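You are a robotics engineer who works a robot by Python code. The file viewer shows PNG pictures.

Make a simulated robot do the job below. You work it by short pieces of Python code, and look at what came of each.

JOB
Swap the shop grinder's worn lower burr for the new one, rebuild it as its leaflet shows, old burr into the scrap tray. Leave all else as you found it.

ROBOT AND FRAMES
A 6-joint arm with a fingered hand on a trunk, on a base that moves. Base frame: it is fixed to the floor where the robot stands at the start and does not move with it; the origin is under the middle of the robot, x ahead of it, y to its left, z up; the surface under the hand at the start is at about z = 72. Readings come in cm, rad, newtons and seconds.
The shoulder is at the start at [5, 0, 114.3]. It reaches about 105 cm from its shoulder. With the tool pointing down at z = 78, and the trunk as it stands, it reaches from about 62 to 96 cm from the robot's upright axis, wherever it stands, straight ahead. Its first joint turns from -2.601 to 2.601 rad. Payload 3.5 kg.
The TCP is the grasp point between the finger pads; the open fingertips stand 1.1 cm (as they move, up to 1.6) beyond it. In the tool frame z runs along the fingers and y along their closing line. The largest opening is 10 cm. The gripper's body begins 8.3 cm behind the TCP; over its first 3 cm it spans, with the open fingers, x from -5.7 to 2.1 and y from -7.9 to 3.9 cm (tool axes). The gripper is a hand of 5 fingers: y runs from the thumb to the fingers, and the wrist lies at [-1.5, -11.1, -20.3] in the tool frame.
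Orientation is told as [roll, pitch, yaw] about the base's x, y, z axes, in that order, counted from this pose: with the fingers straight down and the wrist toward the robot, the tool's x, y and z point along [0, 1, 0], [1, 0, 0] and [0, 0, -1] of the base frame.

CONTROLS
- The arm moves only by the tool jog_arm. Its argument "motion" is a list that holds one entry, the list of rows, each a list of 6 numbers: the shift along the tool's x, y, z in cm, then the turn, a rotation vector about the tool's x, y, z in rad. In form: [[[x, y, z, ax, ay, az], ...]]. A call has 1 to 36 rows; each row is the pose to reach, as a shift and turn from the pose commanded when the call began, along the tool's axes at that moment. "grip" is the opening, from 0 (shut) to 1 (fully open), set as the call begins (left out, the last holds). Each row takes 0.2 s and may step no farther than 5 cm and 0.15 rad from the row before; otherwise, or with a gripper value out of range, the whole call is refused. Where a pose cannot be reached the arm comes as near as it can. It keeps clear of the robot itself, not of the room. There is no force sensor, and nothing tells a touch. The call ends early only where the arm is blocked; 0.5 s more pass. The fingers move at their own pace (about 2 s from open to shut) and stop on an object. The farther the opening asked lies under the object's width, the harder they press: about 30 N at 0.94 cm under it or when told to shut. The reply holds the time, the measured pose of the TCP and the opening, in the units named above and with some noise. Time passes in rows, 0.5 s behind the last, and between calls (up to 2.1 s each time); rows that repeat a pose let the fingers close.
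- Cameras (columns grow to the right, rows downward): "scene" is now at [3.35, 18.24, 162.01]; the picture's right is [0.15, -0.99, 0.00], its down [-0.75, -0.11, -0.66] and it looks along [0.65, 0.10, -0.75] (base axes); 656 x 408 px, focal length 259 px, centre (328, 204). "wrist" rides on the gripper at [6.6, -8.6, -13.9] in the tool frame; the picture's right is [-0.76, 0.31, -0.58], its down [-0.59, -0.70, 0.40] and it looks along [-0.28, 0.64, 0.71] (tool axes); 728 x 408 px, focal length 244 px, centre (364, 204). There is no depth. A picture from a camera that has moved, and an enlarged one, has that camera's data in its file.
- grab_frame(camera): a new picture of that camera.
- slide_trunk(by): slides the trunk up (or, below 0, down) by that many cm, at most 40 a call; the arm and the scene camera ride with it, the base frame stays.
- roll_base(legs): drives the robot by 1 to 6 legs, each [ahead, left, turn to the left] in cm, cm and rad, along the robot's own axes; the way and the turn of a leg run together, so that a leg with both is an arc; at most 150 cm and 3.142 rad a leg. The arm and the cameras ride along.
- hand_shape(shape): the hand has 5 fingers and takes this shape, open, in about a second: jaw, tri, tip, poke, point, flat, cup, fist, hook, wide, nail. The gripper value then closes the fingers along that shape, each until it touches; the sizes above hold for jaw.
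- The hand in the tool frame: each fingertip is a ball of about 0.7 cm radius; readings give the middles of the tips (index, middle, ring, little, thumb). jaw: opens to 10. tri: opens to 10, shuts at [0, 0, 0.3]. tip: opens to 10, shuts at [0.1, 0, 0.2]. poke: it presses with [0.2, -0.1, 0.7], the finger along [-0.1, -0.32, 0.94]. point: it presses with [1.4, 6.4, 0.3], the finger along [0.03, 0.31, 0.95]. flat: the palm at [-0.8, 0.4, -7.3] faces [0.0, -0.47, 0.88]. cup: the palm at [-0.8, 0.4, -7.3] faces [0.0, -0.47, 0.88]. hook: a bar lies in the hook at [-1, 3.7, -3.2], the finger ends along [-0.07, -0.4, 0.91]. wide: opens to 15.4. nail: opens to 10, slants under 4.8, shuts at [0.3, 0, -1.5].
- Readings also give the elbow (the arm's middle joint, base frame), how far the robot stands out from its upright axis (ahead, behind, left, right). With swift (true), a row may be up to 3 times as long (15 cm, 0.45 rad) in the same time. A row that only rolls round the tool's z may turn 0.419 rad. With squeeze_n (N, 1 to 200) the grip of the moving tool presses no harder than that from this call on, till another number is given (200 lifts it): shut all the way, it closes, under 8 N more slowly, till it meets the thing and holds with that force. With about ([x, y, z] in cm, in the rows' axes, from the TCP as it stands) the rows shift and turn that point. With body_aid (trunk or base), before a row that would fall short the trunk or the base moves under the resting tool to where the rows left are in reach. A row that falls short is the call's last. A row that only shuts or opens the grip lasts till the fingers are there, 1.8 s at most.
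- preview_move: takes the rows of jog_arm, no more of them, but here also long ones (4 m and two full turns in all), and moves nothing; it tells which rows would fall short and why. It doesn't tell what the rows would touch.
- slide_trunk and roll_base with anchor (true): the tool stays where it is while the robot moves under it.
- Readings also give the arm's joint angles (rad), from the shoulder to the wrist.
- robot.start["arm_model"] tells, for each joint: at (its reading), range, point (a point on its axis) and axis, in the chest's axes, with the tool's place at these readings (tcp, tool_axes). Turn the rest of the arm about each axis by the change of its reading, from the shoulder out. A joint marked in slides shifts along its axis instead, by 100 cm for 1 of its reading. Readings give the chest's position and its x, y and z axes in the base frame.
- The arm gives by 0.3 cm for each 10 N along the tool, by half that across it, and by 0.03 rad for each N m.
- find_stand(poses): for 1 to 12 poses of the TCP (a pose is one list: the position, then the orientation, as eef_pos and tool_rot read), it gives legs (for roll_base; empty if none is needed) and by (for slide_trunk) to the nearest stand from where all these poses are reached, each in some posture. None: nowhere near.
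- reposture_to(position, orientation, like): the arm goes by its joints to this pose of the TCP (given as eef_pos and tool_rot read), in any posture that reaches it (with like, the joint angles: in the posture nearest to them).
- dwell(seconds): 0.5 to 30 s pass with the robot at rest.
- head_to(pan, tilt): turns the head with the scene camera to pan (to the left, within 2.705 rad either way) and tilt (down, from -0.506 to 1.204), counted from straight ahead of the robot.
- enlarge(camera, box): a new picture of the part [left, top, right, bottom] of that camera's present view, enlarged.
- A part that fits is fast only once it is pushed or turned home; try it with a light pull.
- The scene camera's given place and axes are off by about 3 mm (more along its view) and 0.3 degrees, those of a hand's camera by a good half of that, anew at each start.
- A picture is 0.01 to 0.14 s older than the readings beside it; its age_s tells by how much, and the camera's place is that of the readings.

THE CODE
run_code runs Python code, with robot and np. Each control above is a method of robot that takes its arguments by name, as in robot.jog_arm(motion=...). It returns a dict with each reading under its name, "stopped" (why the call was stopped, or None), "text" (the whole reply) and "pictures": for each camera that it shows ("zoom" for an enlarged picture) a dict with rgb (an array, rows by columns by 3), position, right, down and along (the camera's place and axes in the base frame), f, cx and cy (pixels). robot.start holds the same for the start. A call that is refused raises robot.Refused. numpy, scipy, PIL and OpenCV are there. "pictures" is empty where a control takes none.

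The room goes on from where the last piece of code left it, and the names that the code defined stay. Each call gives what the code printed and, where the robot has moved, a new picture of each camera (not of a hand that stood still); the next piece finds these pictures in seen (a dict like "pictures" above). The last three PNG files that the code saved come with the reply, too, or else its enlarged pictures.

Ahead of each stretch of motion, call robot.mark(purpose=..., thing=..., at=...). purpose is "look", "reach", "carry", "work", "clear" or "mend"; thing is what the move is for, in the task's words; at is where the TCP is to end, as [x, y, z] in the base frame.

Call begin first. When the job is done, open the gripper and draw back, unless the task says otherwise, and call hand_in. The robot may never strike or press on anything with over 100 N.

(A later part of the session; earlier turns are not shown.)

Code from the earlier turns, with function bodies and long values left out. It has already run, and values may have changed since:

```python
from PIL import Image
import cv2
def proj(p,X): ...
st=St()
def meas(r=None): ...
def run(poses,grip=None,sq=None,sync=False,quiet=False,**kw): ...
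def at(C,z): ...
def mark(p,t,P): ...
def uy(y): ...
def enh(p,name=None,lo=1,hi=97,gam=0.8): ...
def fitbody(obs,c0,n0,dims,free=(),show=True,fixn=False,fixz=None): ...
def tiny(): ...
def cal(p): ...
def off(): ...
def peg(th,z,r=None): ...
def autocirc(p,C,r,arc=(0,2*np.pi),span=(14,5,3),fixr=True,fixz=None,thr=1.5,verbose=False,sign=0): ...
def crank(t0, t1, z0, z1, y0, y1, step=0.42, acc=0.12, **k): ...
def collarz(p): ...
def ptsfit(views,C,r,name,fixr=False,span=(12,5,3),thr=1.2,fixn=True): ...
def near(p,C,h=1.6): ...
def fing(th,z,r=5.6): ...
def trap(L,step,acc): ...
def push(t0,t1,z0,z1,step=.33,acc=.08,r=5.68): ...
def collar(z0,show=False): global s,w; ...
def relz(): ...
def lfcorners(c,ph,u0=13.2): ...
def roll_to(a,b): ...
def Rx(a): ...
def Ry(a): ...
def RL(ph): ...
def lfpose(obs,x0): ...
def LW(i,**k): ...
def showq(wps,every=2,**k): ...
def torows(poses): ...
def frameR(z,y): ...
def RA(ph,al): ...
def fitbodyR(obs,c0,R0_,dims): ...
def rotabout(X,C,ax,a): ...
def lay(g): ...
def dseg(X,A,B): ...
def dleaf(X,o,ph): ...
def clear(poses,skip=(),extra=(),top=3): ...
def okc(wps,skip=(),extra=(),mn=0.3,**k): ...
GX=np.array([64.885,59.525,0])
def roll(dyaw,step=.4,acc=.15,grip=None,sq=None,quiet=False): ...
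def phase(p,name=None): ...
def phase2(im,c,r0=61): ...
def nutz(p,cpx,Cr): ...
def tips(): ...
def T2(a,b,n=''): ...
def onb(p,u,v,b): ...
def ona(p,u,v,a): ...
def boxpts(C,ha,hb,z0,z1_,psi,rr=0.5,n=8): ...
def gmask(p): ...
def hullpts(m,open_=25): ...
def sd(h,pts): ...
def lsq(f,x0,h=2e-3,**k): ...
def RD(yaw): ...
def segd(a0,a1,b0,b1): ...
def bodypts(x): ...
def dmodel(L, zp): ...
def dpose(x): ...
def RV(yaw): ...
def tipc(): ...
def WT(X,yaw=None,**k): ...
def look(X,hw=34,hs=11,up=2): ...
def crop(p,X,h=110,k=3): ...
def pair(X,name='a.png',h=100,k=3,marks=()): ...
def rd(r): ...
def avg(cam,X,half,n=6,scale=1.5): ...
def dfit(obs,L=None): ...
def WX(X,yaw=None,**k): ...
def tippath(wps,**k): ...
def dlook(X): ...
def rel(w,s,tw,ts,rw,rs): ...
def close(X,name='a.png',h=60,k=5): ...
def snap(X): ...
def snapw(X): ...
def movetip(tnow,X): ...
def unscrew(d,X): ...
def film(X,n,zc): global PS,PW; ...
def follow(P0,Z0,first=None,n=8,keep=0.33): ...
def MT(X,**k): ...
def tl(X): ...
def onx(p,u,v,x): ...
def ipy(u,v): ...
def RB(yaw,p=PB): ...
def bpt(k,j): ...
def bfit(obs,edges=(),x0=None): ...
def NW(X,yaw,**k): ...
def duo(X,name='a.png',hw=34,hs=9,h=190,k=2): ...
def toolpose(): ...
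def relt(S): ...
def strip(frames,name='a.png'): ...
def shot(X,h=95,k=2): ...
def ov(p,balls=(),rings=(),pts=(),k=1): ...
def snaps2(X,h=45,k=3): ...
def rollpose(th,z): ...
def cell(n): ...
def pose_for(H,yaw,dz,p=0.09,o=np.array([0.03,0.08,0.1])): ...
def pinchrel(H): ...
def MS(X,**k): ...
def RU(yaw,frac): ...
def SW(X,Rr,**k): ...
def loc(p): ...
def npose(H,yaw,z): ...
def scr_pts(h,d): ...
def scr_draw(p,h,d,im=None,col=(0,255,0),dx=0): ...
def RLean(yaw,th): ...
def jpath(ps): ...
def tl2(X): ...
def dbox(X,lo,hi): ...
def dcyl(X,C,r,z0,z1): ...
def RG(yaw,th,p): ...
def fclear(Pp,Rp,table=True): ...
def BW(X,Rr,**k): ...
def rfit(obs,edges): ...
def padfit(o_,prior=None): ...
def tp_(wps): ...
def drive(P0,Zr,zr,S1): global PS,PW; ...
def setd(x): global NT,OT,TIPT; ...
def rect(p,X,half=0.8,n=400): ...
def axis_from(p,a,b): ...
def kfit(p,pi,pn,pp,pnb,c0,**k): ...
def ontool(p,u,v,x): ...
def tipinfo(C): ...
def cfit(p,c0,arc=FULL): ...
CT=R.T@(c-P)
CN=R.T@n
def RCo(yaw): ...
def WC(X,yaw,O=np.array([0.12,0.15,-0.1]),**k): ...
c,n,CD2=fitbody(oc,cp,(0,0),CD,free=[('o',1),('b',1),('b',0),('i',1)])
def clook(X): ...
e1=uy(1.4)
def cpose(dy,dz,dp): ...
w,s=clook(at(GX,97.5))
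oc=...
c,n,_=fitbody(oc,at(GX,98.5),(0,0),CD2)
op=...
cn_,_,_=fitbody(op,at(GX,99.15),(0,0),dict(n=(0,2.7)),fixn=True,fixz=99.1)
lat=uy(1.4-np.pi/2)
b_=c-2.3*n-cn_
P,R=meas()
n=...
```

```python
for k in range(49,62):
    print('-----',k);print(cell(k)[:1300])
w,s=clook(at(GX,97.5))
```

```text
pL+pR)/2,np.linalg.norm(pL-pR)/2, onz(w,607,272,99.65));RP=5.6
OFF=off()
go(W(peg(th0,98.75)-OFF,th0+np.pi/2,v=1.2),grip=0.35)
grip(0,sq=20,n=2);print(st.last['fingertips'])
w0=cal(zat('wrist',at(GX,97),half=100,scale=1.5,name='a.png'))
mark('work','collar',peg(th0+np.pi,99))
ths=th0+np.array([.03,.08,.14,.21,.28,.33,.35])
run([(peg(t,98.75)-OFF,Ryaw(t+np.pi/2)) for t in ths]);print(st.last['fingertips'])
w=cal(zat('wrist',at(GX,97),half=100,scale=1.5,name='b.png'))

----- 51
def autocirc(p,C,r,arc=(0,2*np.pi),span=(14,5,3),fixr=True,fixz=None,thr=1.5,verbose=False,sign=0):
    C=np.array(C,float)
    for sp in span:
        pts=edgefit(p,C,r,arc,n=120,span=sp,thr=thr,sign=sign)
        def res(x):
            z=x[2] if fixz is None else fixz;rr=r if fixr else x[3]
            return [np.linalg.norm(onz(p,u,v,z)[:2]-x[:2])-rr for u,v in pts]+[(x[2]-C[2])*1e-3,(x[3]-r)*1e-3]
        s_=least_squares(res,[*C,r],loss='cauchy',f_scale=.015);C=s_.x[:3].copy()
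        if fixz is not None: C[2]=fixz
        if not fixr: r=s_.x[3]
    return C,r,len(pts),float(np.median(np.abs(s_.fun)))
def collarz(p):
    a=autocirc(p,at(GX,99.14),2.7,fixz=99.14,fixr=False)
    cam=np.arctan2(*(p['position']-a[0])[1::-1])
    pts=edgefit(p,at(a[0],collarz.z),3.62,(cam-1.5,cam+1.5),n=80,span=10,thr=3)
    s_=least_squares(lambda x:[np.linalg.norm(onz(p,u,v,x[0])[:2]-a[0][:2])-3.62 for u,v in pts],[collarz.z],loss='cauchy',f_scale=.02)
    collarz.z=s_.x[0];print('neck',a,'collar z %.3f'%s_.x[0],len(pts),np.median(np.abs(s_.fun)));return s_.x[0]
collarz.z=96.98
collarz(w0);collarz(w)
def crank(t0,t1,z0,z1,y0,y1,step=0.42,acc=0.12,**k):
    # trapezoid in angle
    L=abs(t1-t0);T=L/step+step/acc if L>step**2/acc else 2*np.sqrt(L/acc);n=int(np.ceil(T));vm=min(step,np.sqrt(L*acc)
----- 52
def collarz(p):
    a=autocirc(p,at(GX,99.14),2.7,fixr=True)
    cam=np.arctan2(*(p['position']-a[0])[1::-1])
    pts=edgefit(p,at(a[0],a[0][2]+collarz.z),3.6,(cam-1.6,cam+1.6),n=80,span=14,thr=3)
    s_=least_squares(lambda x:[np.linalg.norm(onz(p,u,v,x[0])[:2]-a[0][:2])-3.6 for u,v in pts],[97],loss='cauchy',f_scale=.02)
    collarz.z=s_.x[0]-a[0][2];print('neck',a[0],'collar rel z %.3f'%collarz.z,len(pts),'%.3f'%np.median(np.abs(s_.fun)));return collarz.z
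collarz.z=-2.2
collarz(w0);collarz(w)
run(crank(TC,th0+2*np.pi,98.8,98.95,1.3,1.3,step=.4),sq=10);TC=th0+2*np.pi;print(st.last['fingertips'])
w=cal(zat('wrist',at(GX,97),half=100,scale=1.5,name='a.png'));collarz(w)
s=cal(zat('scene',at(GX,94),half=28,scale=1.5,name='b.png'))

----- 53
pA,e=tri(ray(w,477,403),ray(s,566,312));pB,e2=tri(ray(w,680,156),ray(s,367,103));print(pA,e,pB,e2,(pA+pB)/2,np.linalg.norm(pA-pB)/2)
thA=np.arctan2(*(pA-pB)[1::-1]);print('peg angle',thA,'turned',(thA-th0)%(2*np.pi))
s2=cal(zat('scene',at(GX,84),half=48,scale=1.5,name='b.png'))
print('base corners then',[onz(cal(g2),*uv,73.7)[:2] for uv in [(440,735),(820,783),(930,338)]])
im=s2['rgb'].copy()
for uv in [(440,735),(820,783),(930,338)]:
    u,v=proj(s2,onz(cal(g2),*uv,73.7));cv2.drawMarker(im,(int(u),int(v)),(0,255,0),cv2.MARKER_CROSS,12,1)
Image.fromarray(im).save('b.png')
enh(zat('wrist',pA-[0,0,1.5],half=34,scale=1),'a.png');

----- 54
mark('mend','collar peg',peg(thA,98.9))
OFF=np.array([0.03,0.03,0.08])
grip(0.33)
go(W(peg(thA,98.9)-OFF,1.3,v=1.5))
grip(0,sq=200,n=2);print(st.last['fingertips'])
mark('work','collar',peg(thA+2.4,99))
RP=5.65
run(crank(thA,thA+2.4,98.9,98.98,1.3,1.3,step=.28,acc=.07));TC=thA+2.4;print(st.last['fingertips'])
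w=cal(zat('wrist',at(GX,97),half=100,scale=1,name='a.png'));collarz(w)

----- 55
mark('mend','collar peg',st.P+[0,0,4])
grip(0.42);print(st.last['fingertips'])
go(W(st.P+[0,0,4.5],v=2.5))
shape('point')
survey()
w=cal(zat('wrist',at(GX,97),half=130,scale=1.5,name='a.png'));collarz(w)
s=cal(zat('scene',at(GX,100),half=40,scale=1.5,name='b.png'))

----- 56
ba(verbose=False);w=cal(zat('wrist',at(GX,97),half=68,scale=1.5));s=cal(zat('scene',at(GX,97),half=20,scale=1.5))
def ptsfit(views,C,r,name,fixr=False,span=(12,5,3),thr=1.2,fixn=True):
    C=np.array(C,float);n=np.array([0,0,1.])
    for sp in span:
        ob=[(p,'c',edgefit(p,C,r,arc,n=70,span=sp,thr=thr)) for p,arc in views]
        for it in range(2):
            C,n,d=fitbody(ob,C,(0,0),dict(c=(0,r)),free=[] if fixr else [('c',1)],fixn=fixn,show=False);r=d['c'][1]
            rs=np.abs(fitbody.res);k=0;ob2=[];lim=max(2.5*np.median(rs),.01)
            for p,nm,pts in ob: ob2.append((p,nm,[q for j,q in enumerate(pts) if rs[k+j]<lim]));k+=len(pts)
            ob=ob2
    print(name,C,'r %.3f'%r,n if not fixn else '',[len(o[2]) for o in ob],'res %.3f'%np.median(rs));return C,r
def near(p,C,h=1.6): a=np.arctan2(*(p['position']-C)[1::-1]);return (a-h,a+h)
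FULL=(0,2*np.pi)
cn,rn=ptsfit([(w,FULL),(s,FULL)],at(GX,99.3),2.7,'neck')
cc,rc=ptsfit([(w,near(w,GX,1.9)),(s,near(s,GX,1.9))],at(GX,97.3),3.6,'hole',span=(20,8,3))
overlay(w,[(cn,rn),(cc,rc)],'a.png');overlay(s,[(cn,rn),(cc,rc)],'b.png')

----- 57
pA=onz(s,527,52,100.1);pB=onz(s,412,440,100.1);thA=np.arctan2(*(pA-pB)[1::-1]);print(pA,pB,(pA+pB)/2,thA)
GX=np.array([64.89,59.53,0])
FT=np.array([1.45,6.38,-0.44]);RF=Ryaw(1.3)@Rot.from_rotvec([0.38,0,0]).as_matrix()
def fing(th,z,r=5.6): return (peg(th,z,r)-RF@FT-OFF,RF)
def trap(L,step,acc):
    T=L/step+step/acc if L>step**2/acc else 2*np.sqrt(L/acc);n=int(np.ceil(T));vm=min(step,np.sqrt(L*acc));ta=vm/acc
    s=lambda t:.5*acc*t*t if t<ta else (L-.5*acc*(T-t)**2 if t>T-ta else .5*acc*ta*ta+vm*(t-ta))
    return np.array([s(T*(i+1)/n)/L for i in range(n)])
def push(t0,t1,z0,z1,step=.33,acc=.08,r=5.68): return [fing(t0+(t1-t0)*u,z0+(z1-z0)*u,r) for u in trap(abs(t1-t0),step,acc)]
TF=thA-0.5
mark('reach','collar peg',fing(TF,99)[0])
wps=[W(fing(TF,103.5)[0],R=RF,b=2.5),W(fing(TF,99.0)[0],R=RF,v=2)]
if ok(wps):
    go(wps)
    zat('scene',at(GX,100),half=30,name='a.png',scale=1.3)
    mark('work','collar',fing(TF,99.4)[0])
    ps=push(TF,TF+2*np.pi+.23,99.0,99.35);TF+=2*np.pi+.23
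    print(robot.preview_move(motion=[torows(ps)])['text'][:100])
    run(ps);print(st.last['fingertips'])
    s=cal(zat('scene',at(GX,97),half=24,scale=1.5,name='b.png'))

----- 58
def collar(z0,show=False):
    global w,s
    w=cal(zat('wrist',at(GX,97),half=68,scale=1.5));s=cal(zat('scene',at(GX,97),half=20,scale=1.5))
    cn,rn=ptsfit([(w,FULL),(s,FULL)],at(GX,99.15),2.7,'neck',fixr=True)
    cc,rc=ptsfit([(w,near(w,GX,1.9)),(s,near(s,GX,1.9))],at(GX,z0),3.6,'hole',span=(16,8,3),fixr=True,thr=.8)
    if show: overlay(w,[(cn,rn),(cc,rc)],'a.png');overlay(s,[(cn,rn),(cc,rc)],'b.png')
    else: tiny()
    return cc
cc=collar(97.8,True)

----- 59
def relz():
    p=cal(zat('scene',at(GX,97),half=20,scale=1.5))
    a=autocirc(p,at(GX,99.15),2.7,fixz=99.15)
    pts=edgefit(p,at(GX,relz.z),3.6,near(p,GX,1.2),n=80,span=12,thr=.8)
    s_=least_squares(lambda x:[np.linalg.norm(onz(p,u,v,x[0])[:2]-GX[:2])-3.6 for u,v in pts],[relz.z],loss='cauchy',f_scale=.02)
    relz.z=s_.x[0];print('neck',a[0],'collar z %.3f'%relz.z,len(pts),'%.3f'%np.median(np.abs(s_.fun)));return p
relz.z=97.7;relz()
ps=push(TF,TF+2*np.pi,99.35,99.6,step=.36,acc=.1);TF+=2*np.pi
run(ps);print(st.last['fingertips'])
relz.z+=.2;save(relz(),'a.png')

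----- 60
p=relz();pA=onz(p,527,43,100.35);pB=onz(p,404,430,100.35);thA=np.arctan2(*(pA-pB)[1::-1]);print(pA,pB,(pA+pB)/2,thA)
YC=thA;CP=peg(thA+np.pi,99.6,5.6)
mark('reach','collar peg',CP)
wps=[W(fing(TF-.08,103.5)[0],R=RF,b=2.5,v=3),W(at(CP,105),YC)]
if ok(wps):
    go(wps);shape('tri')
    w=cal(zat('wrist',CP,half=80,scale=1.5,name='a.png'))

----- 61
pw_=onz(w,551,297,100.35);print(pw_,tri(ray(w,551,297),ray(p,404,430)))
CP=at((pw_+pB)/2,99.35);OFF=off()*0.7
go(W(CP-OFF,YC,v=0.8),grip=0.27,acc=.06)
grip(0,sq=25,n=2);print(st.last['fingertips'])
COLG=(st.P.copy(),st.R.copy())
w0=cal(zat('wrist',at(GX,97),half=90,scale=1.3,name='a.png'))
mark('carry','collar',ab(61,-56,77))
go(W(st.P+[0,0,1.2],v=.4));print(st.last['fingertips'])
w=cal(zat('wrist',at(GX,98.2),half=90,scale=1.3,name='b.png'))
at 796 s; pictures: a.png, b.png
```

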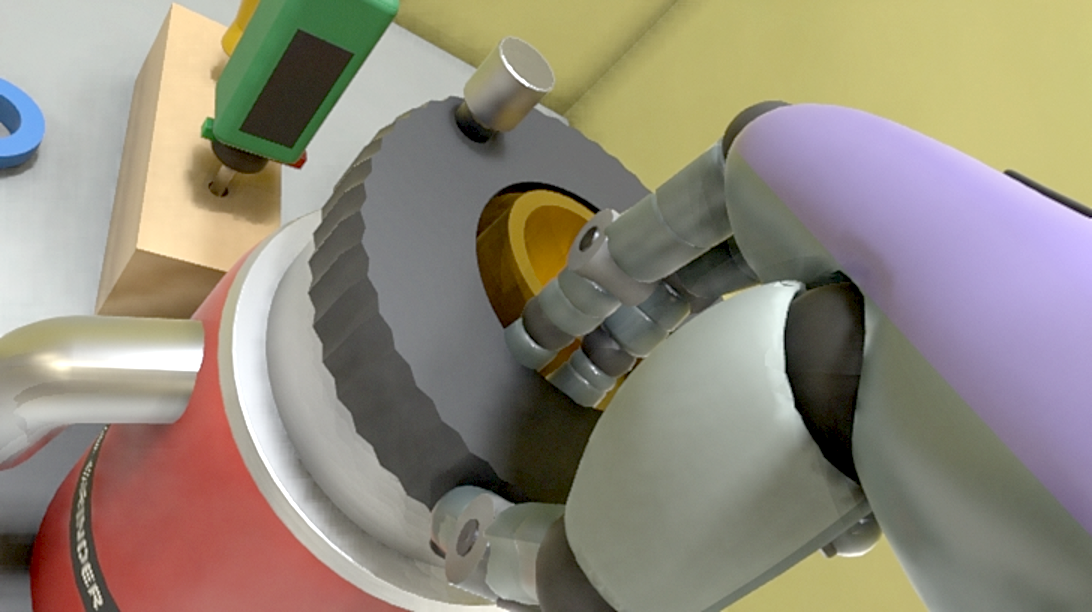

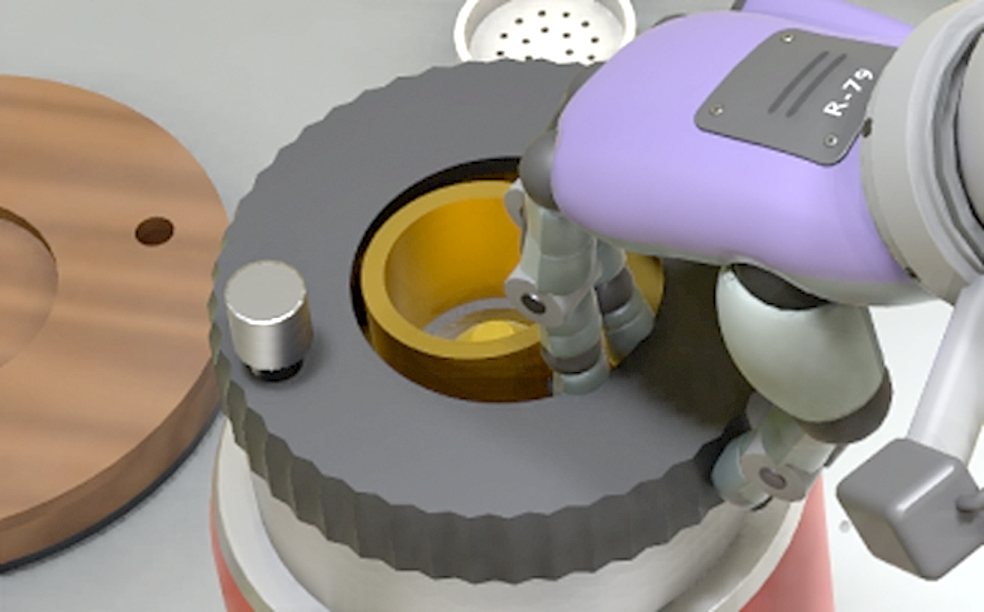

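```python
def cp2(dy,dl,dz,dp):
    P,R=cpose(dy,dz,dp);return (P+dl*lat,R)
ps=[cp2(0.08,-0.13,0.85,-0.03),cp2(0.24,-0.25,0.80,-0.015),cp2(0.29,-0.26,0.68,0.0),cp2(0.29,-0.26,0.55,0.01)]
mark('carry','collar',ps[-1][0])
run(ps);tips();w,s=clook(at(GX,97.5))
```

```text
t 796.8 n 4 stop None pos [63.86 54.43 98.31] rpy [-0.017, -0.159, 1.392] gap 2.47 err [ 0.321 -0.303  0.321] [ 0.004 -0.007 -0.011]
   tips [0.7, 1.65, 0.31] [-0.94, 1.47, 0.29] [0.23, -2.56, 0.3] gap 2.47
at 797 s; pictures: scene, wrist, a.png, b.png
```

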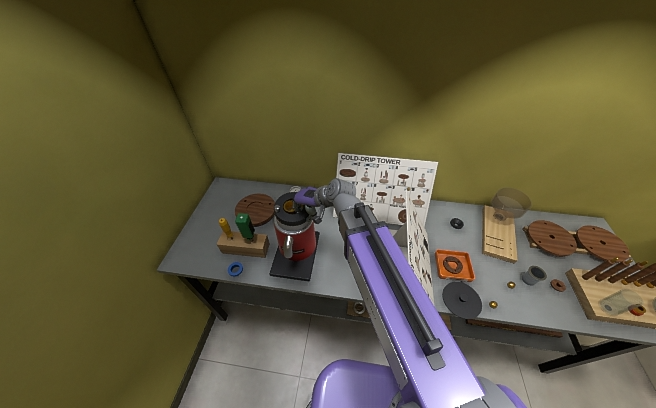

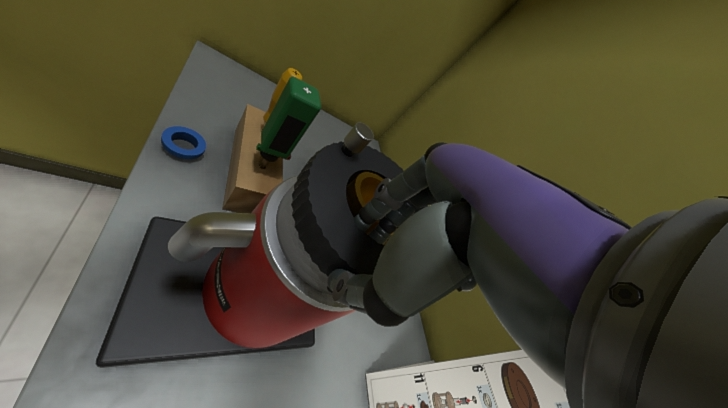

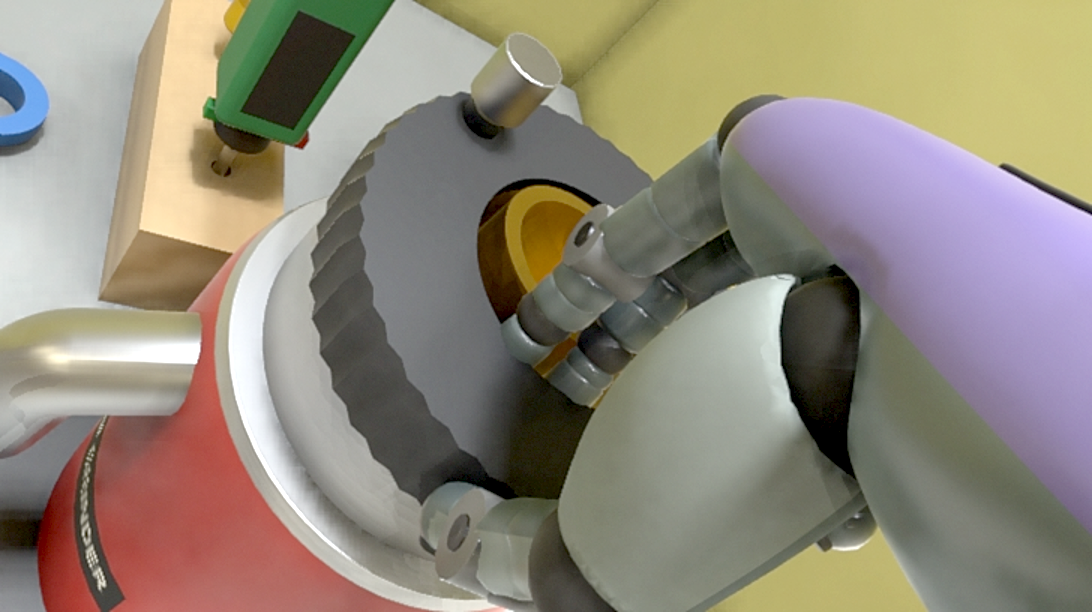

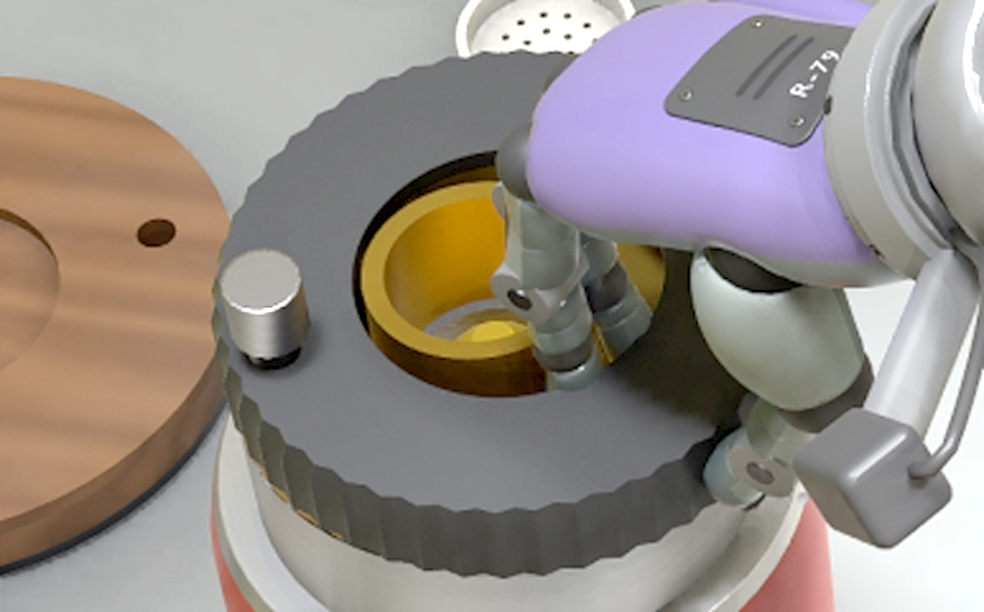

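```python
ps=[cp2(0.0,-0.2,1.1,0.02),cp2(-0.1,-0.22,1.8,0.07),cp2(-0.05,-0.22,2.55,0.13),cp2(0.3,-0.22,3.05,0.18),cp2(0.85,-0.22,3.15,0.2),cp2(1.15,-0.22,3.15,0.2)]
print(robot.preview_move(motion=[torows(ps)])['text'][:150])
mark('mend','collar',ps[-1][0])
run(ps);tips();tipinfo(GX);w,s=clook(at(GX,97.5))
```

```text
every row is in reach
fingertips at the last pose, as now bent (base frame): [[63.4, 57.6, 100.4], [65.1, 57.1, 100.5], [65.8, 53.8, 106.4], [66.7, 53
t 798.5 n 6 stop None pos [ 63.83  55.76 100.6 ] rpy [-0.009, 0.044, 1.4] gap 2.48 err [ 0.101  0.136 -0.378] [-0.008  0.003  0.   ]
   tips [0.85, 1.87, 0.37] [-0.91, 1.92, 0.32] [0.04, -2.44, 0.32] gap 2.48
tip z [100.14, 100.2, 106.22, 106.93, 100.39] tip r [2.39, 2.05, 5.94, 6.0, 6.36]
at 799 s; pictures: scene, wrist, a.png, b.png
```

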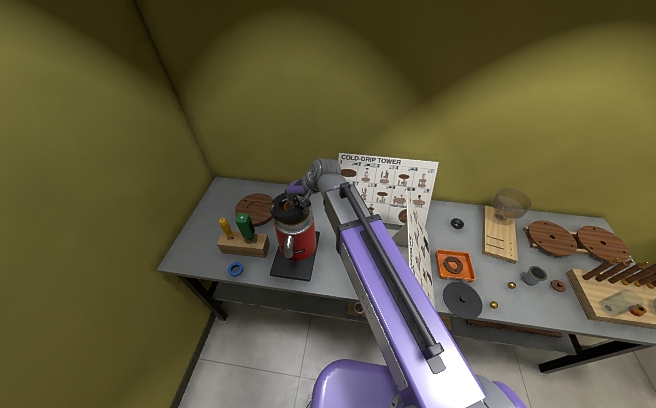

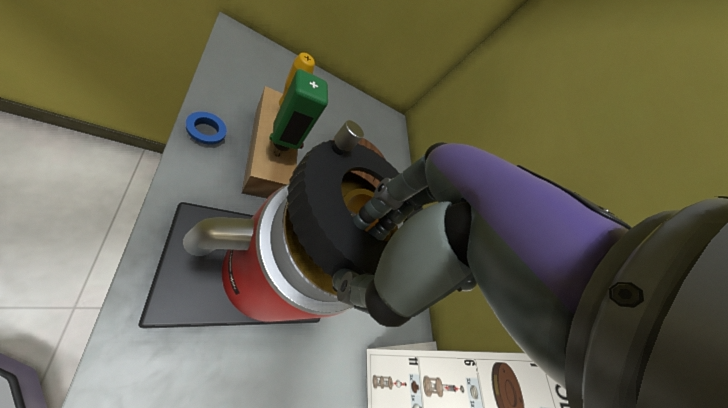

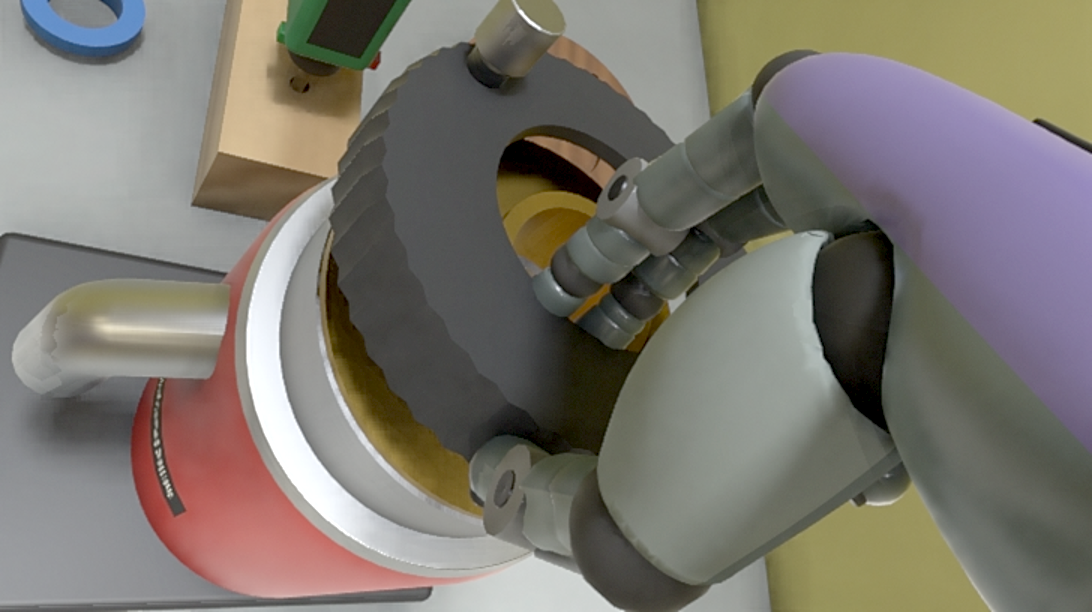

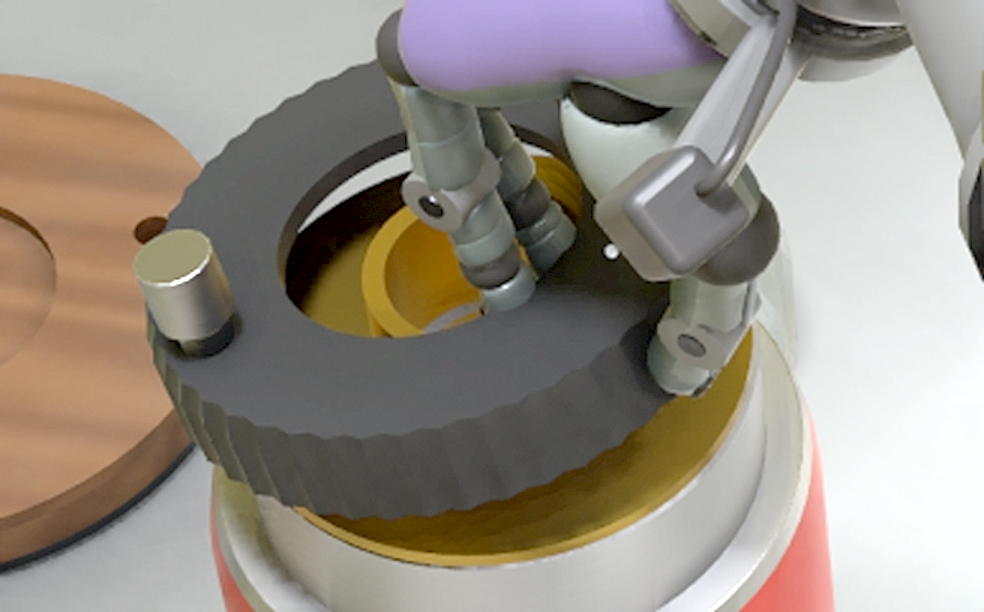

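```python
oc=[(s,'i',[(277,262),(290,215),(325,175),(370,146),(400,136),(285,297),(320,325),(370,337),(420,334),(470,321),(530,128),(560,142)]),(s,'o',[(190,185),(240,132),(300,92),(360,65),(160,345),(205,400),(270,429),(340,438),(420,434),(500,412),(575,382),(640,342)]),(s,'b',[(180,420),(225,474),(300,507),(380,518),(460,508),(540,484),(610,448),(665,405)]),
    (w,'i',[(497,190),(503,150),(530,126),(570,130),(610,160),(505,235),(525,270)]),(w,'o',[(385,165),(390,115),(420,70),(465,45),(400,240),(430,310),(475,370),(520,410),(600,78),(650,120)]),(w,'b',[(330,235),(342,290),(370,350),(410,405),(450,448)])]
c,n,_=fitbody(oc,at(GX,99.5),(0,0.2),CD2)
op=[(s,'n',[(362,275),(375,232),(400,208),(372,315),(390,335)]),(w,'n',[(503,225),(520,200),(550,192),(585,200)]),(s,'p',[(300,515),(350,547),(420,565),(490,567),(570,550),(650,513),(710,460),(748,385)]),(w,'p',[(323,280),(330,340),(355,400),(395,460),(440,497),(480,514)])]
cn_,_,_=fitbody(op,at(GX,99.15),(0,0),dict(p=(2.77,6.19),n=(0,2.7)),fixn=True)
def crep(c,n,cn_,h=2.3):
    b_=c-h*n-cn_;ef=e1-(e1@n)*n;ef/=np.linalg.norm(ef)
    print('top',np.round([(c-cn_)@e1,(c-cn_)@lat,(c-cn_)[2]+99.15],2),'bottom',np.round([b_@e1,b_@lat,b_[2]+99.15],2),'tilt',np.round([n@e1,n@lat],3),'far inner edge',np.round([(b_+6.25*ef)@e1,(b_+6.25*ef)[2]+99.15],2),'near',np.round([(b_-6.25*ef)@e1,(b_-6.25*ef)[2]+99.15],2))
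crep(c,n,cn_)
def ov3(p,c,n,cn_,name):
    im=p['rgb'].copy() if False else enh(p,hi=99.5,gam=.6)['rgb'].copy()
    a=np.cross(n,[1,0,0]);a/=np.linalg.norm(a);b=np.cross(n,a)
    for (C,r,A,B,col) in [(c,CD2['i'][1],a,b,(255,0,0)),(c,CD2['o'][1],a,b,(0,255,0)),(c-CD2['b'][0]*n,CD2['b'][1],a,b,(0,200,255)),(cn_,2.7,np.eye(3)[0],np.eye(3)[1],(255,255,255)),(cn_-[0,0,2.77],6.19,np.eye(3)[0],np.eye(3)[1],(255,0,255))]:
        for t in np.linspace(0,2*np.pi,60):
            u,v=proj(p,C+r*(np.cos(t)*A+np.sin(t)*B));cv2.circle(im,(int(round(u)),int(round(v))),2,col,-1)
    Image.fromarray(im).save(name)
ov3(w,c,n,cn_,'a.png');ov3(s,c,n,cn_,'b.png')
```

```text
c [ 64.885  60.697 100.122] n [0.027 0.192 0.981] {'i': [0.0, 3.63], 'o': [0.0, 6.7], 'b': [2.46, 6.84]} res 0.053 0.301
c [64.922 59.666 98.884] n [-0. -0.  1.] {'p': [2.77, 6.19], 'n': [0.0, 2.7]} res 0.065 0.146
top [  1.01  -0.21 100.39] bottom [ 0.56 -0.2  98.13] tilt [ 0.194 -0.006] far inner edge [ 6.7  96.92] near [-5.57 99.34]
at 799 s; pictures: a.png, b.png
```

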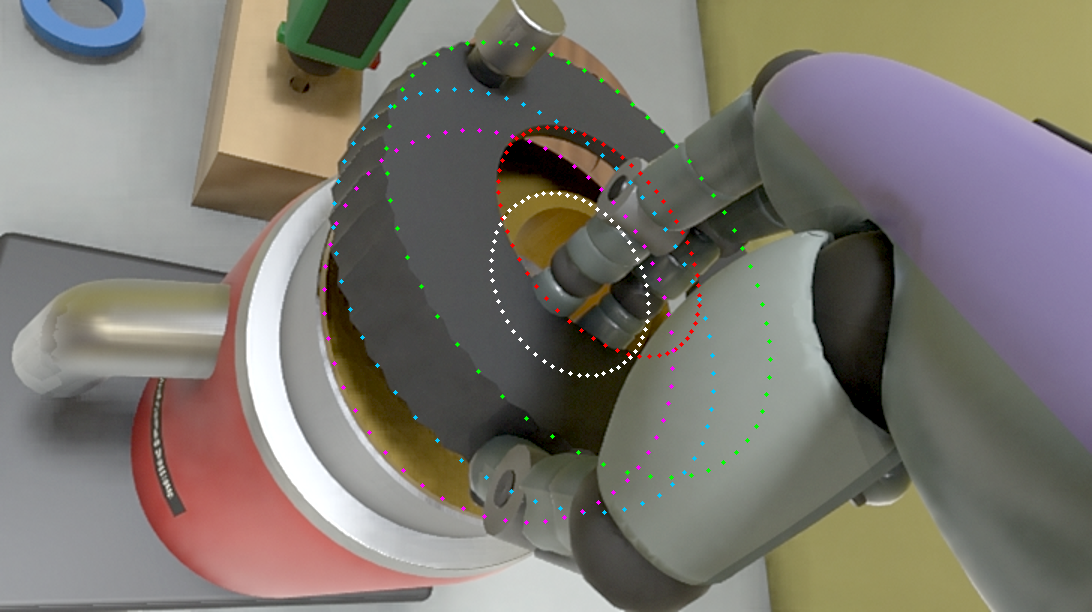

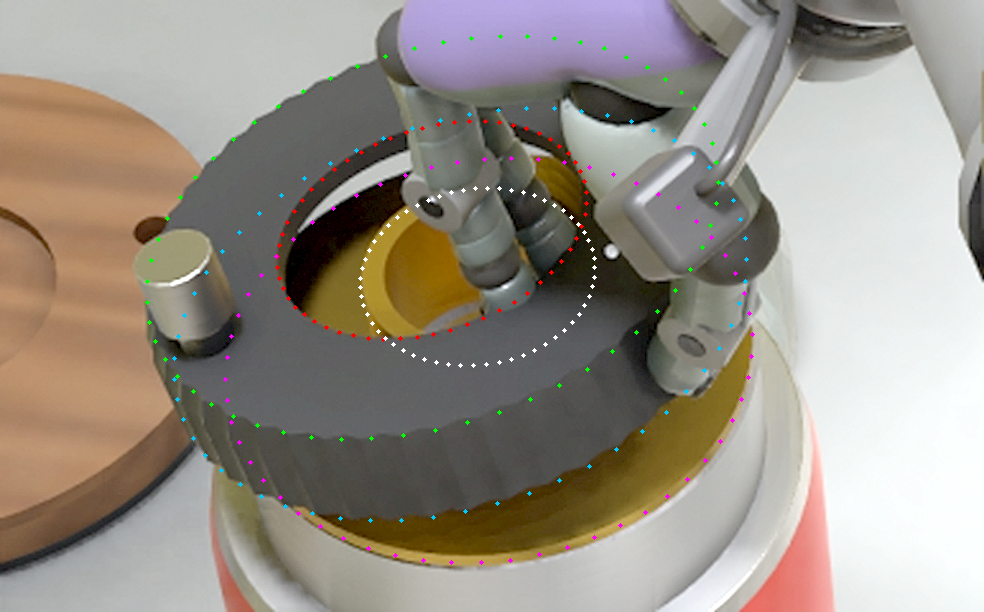

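```python
cn_,_,_=fitbody(op,at(GX,99.15),(0,0),dict(p=(2.97,6.19),n=(0,2.7)),free=[('p',0),('p',1)],fixn=True)
cn2,_,_=fitbody(op,at(GX,99.15),(0,0),dict(p=(2.97,6.19),n=(0,2.7)),free=[('p',0)],fixn=True,fixz=99.1)
crep(c,n,cn_);crep(c,n,cn2)
c2,n2,d2=fitbody(oc,c,n,CD2,free=[('b',0),('b',1),('o',1),('i',1)]);crep(c2,n2,cn2,d2['b'][0])
tiny()
```

```text
c [65.03  59.742 98.946] n [-0.  0.  1.] {'p': [3.21, 6.16], 'n': [0.0, 2.7]} res 0.032 0.114
c [64.975 59.689 99.099] n [-0.  0.  1.] {'p': [3.18, 6.19], 'n': [0.0, 2.7]} res 0.038 0.141
top [  0.92  -0.31 100.33] bottom [ 0.47 -0.29 98.07] tilt [ 0.194 -0.006] far inner edge [ 6.6  96.86] near [-5.66 99.28]
top [  0.98  -0.26 100.17] bottom [ 0.53 -0.25 97.92] tilt [ 0.194 -0.006] far inner edge [ 6.66 96.71] near [-5.6  99.13]
c [ 64.899  60.655 100.123] n [0.029 0.193 0.981] {'i': [0.0, 3.66], 'o': [0.0, 6.73], 'b': [2.16, 6.98]} res 0.041 0.29
top [  0.94  -0.24 100.17] bottom [ 0.52 -0.23 98.05] tilt [ 0.195 -0.004] far inner edge [ 6.65 96.83] near [-5.61 99.27]
at 799 s; pictures: t.png
```

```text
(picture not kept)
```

```python
ps=[cp2(1.2,-0.05,3.02,0.225),cp2(1.2,0.0,2.87,0.255),cp2(1.0,0,2.87,0.255),cp2(0.75,0,2.87,0.255)]
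mark('carry','collar',ps[-1][0])
run(ps);tips();tipinfo(GX);w,s=clook(at(GX,97.5))
```

```text
t 799.7 n 4 stop None pos [ 64.11  55.47 100.64] rpy [-0.01, 0.097, 1.4] gap 2.5 err [ 0.229  0.249 -0.168] [-0.006  0.002  0.001]
   tips [0.81, 1.96, 0.36] [-0.91, 1.92, 0.32] [0.24, -2.41, 0.3] gap 2.5
tip z [100.08, 100.14, 106.35, 107.04, 100.57] tip r [2.38, 2.4, 5.99, 6.07, 6.56]
at 800 s; pictures: scene, wrist, a.png, b.png
```

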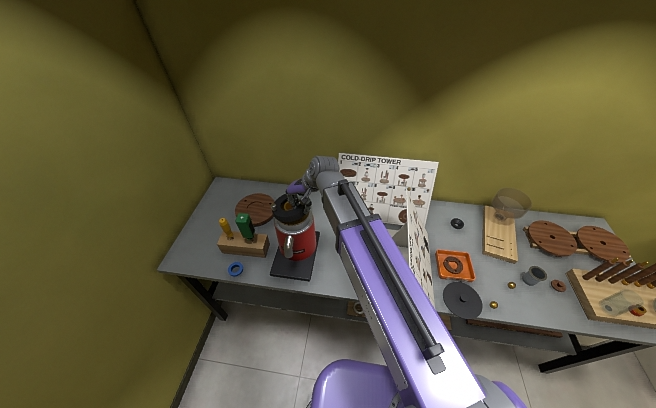

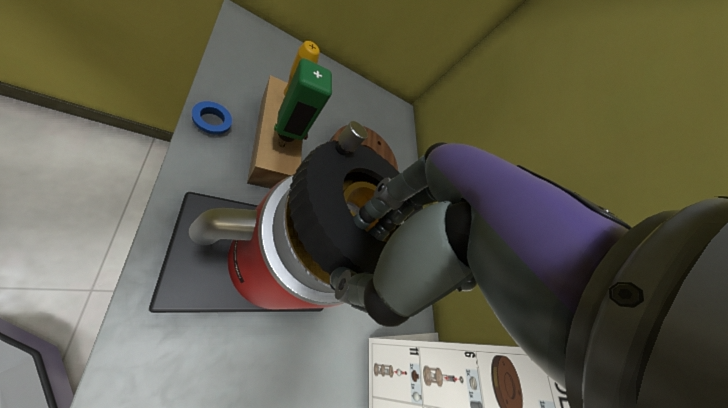

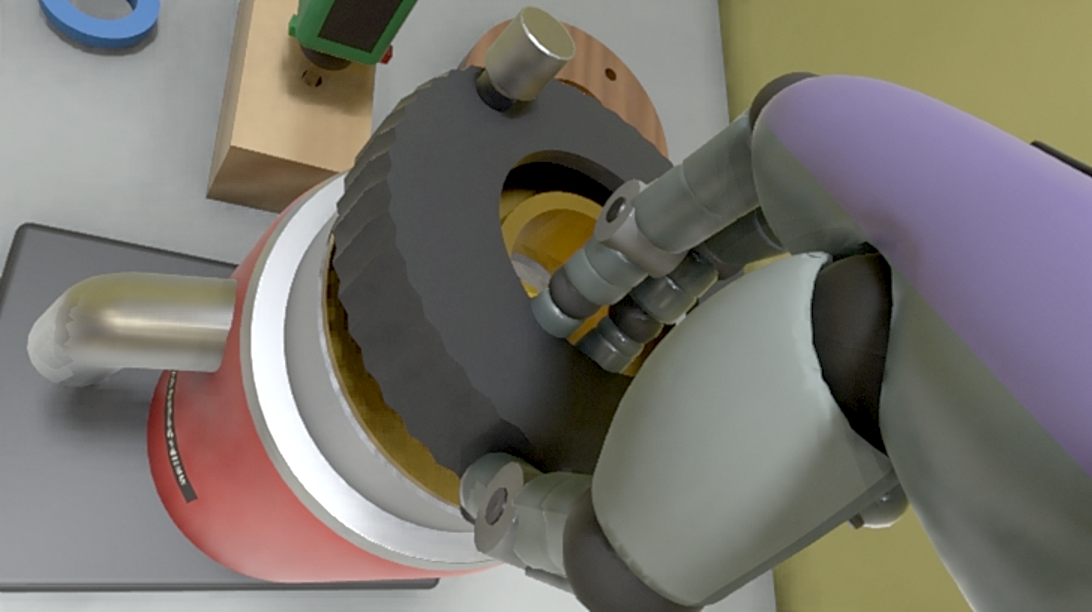

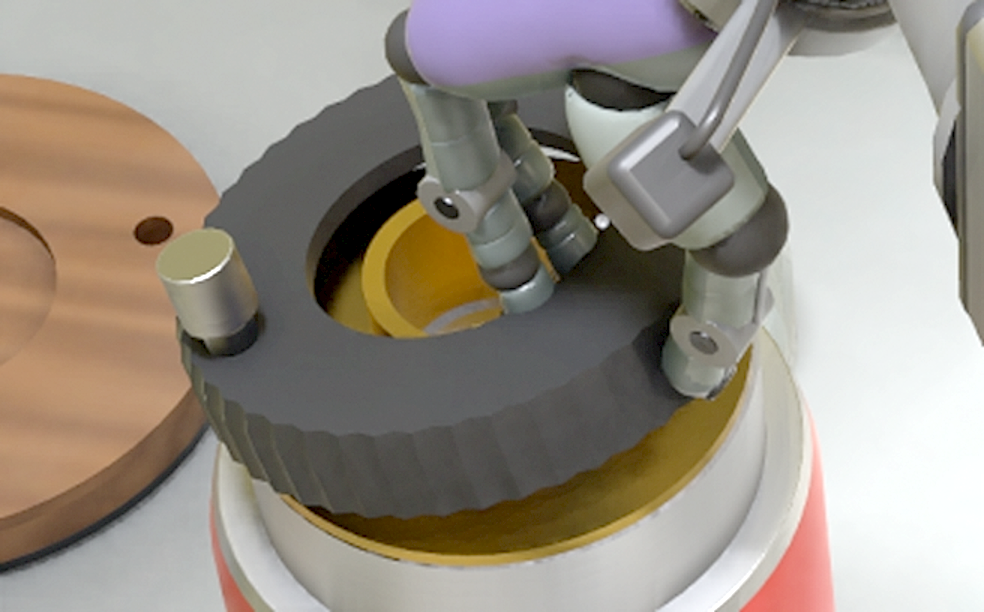

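```python
oc=[(s,'i',[(306,265),(320,215),(355,177),(400,151),(312,297),(345,327),(400,339),(450,334),(495,319),(540,129),(570,140)]),(s,'o',[(215,205),(255,152),(310,108),(375,78),(190,352),(235,403),(300,429),(370,434),(450,425),(530,400),(600,366),(655,333)]),(s,'b',[(212,428),(260,478),(330,508),(410,517),(490,506),(570,478),(635,441),(685,400)]),
    (w,'i',[(500,210),(506,175),(535,151),(575,156),(615,180),(508,255),(528,294)]),(w,'o',[(390,185),(395,135),(425,90),(465,68),(405,265),(435,335),(480,395),(520,430),(600,100),(655,145)]),(w,'b',[(332,250),(345,310),(372,370),(410,425),(450,465)])]
c,n,d2=fitbody(oc,at(GX,99.5),(0,0.2),CD2,free=[('b',0),('b',1)])
op=[(s,'n',[(363,275),(376,232),(402,207),(373,315),(392,336)]),(w,'n',[(505,225),(522,202),(552,192),(588,200)]),(s,'p',[(300,515),(350,546),(420,564),(490,566),(570,549),(650,512),(710,459),(748,385)]),(w,'p',[(325,290),(333,345),(358,403),(398,461),(440,497)])]
cn2,_,_=fitbody(op,at(GX,99.15),(0,0),dict(p=(3.18,6.19),n=(0,2.7)),fixn=True,fixz=99.1)
crep(c,n,cn2,2.2)
ov3(w,c,n,cn2,'a.png');ov3(s,c,n,cn2,'b.png')
```

```text
c [65.322 60.327 99.8  ] n [0.029 0.235 0.972] {'i': [0.0, 3.63], 'o': [0.0, 6.7], 'b': [2.24, 6.94]} res 0.043 0.186
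c [65.03  59.693 99.098] n [-0.  0.  1.] {'p': [3.18, 6.19], 'n': [0.0, 2.7]} res 0.039 0.156
top [ 0.67  0.18 99.85] bottom [ 0.15  0.2  97.71] tilt [ 0.236 -0.011] far inner edge [ 6.23 96.24] near [-5.92 99.19]
at 800 s; pictures: a.png, b.png
```

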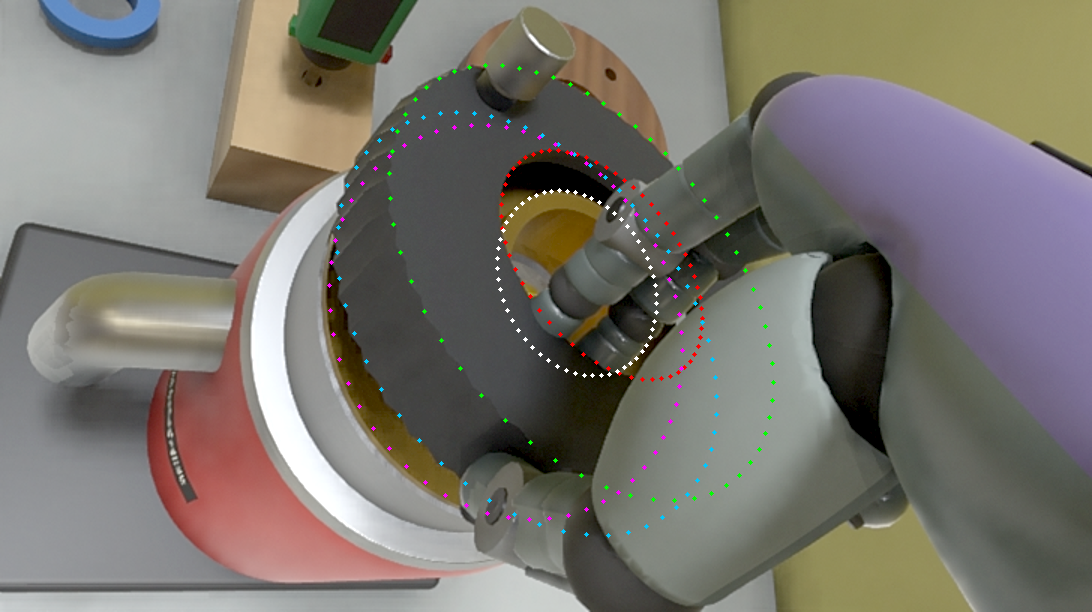

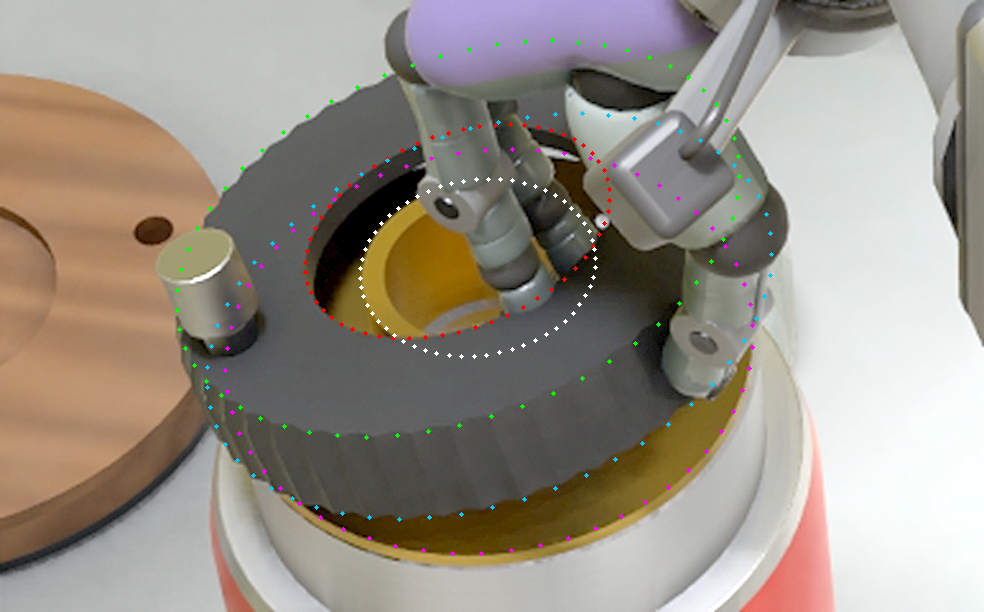

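```python
ps=[cp2(0.95,-0.2,2.8,0.265),cp2(0.92,-0.22,2.62,0.28),cp2(0.68,-0.2,2.6,0.28)]
mark('carry','collar',ps[-1][0])
run(ps);tips();tipinfo(GX);w,s=clook(at(GX,97.5))
```

```text
t 800.6 n 3 stop None pos [ 63.72  55.49 100.48] rpy [-0.009, 0.116, 1.4] gap 2.49 err [ 0.046  0.289 -0.107] [0.    0.002 0.001]
   tips [0.81, 1.96, 0.36] [-0.91, 1.92, 0.32] [0.24, -2.41, 0.3] gap 2.49
tip z [99.89, 99.95, 106.21, 106.9, 100.46] tip r [2.6, 2.35, 5.8, 5.82, 6.64]
at 801 s; pictures: scene, wrist, a.png, b.png
```

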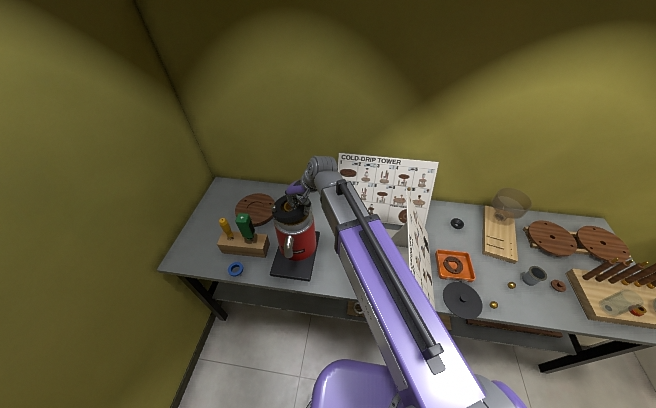

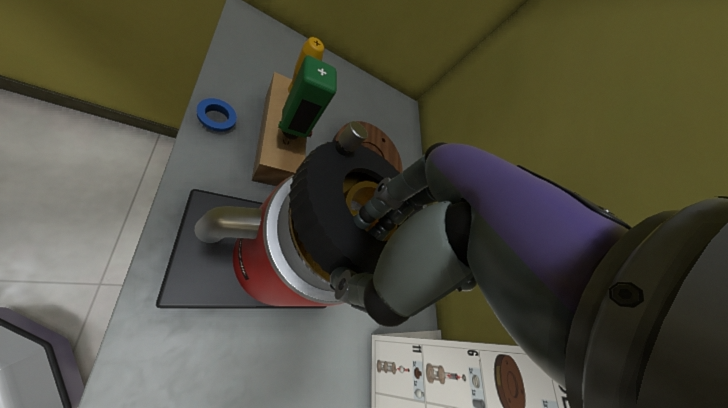

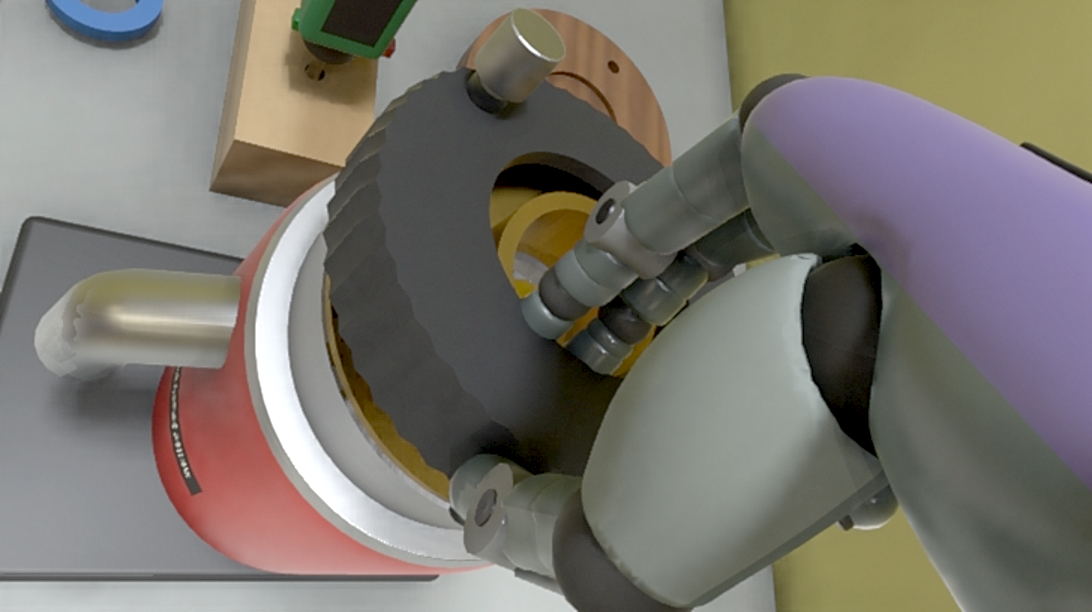

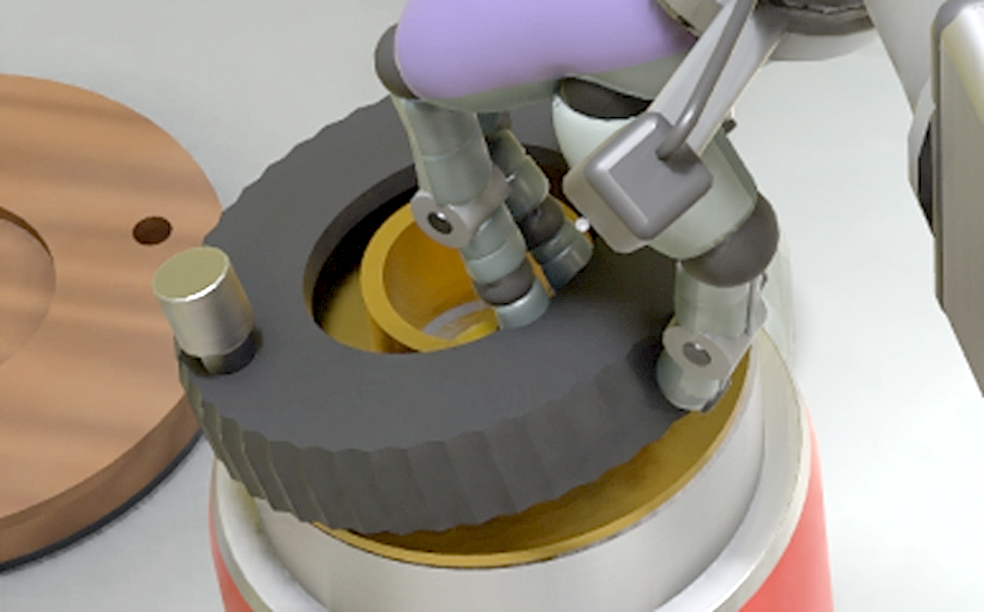

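```python
oc=[(s,'i',[(303,280),(317,230),(352,191),(398,165),(309,312),(342,342),(397,354),(447,349),(492,333),(535,145)]),(s,'o',[(210,225),(250,170),(305,125),(370,100),(188,365),(232,418),(297,445),(367,450),(447,441),(527,416),(597,382),(650,350)]),(s,'b',[(208,442),(256,493),(326,524),(406,533),(486,522),(566,494),(631,457),(680,416)]),
    (w,'i',[(489,210),(496,176),(525,153),(565,158),(605,182),(497,256),(518,296)]),(w,'o',[(379,186),(385,136),(415,91),(455,69),(394,266),(424,336),(469,396),(510,431),(590,101),(645,146)]),(w,'b',[(323,250),(335,311),(362,371),(400,426),(440,466)])]
c,n,d2=fitbody(oc,at(GX,99.5),(0,0.2),CD2,free=[('b',0),('b',1)])
op=[(s,'n',[(361,275),(374,232),(400,207),(371,315),(392,337),(425,351)]),(w,'n',[(497,250),(505,222),(524,200),(554,192),(588,198)]),(s,'p',[(350,547),(420,565),(490,567),(570,550),(650,513),(710,459),(748,385)]),(w,'p',[(326,290),(334,345),(359,403),(399,461),(440,497)])]
cn2,_,_=fitbody(op,at(GX,99.15),(0,0),dict(p=(3.18,6.19),n=(0,2.7)),fixn=True,fixz=99.1)
crep(c,n,cn2,2.2)
ov3(w,c,n,cn2,'a.png');ov3(s,c,n,cn2,'b.png')
```

```text
c [65.198 60.409 99.324] n [0.033 0.24  0.97 ] {'i': [0.0, 3.63], 'o': [0.0, 6.7], 'b': [2.31, 6.91]} res 0.047 0.182
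c [65.011 59.695 99.098] n [-0. -0.  1.] {'p': [3.18, 6.19], 'n': [0.0, 2.7]} res 0.049 0.189
top [ 0.74  0.06 99.38] bottom [ 0.2   0.08 97.24] tilt [ 0.242 -0.008] far inner edge [ 6.27 95.73] near [-5.86 98.76]
at 801 s; pictures: a.png, b.png
```

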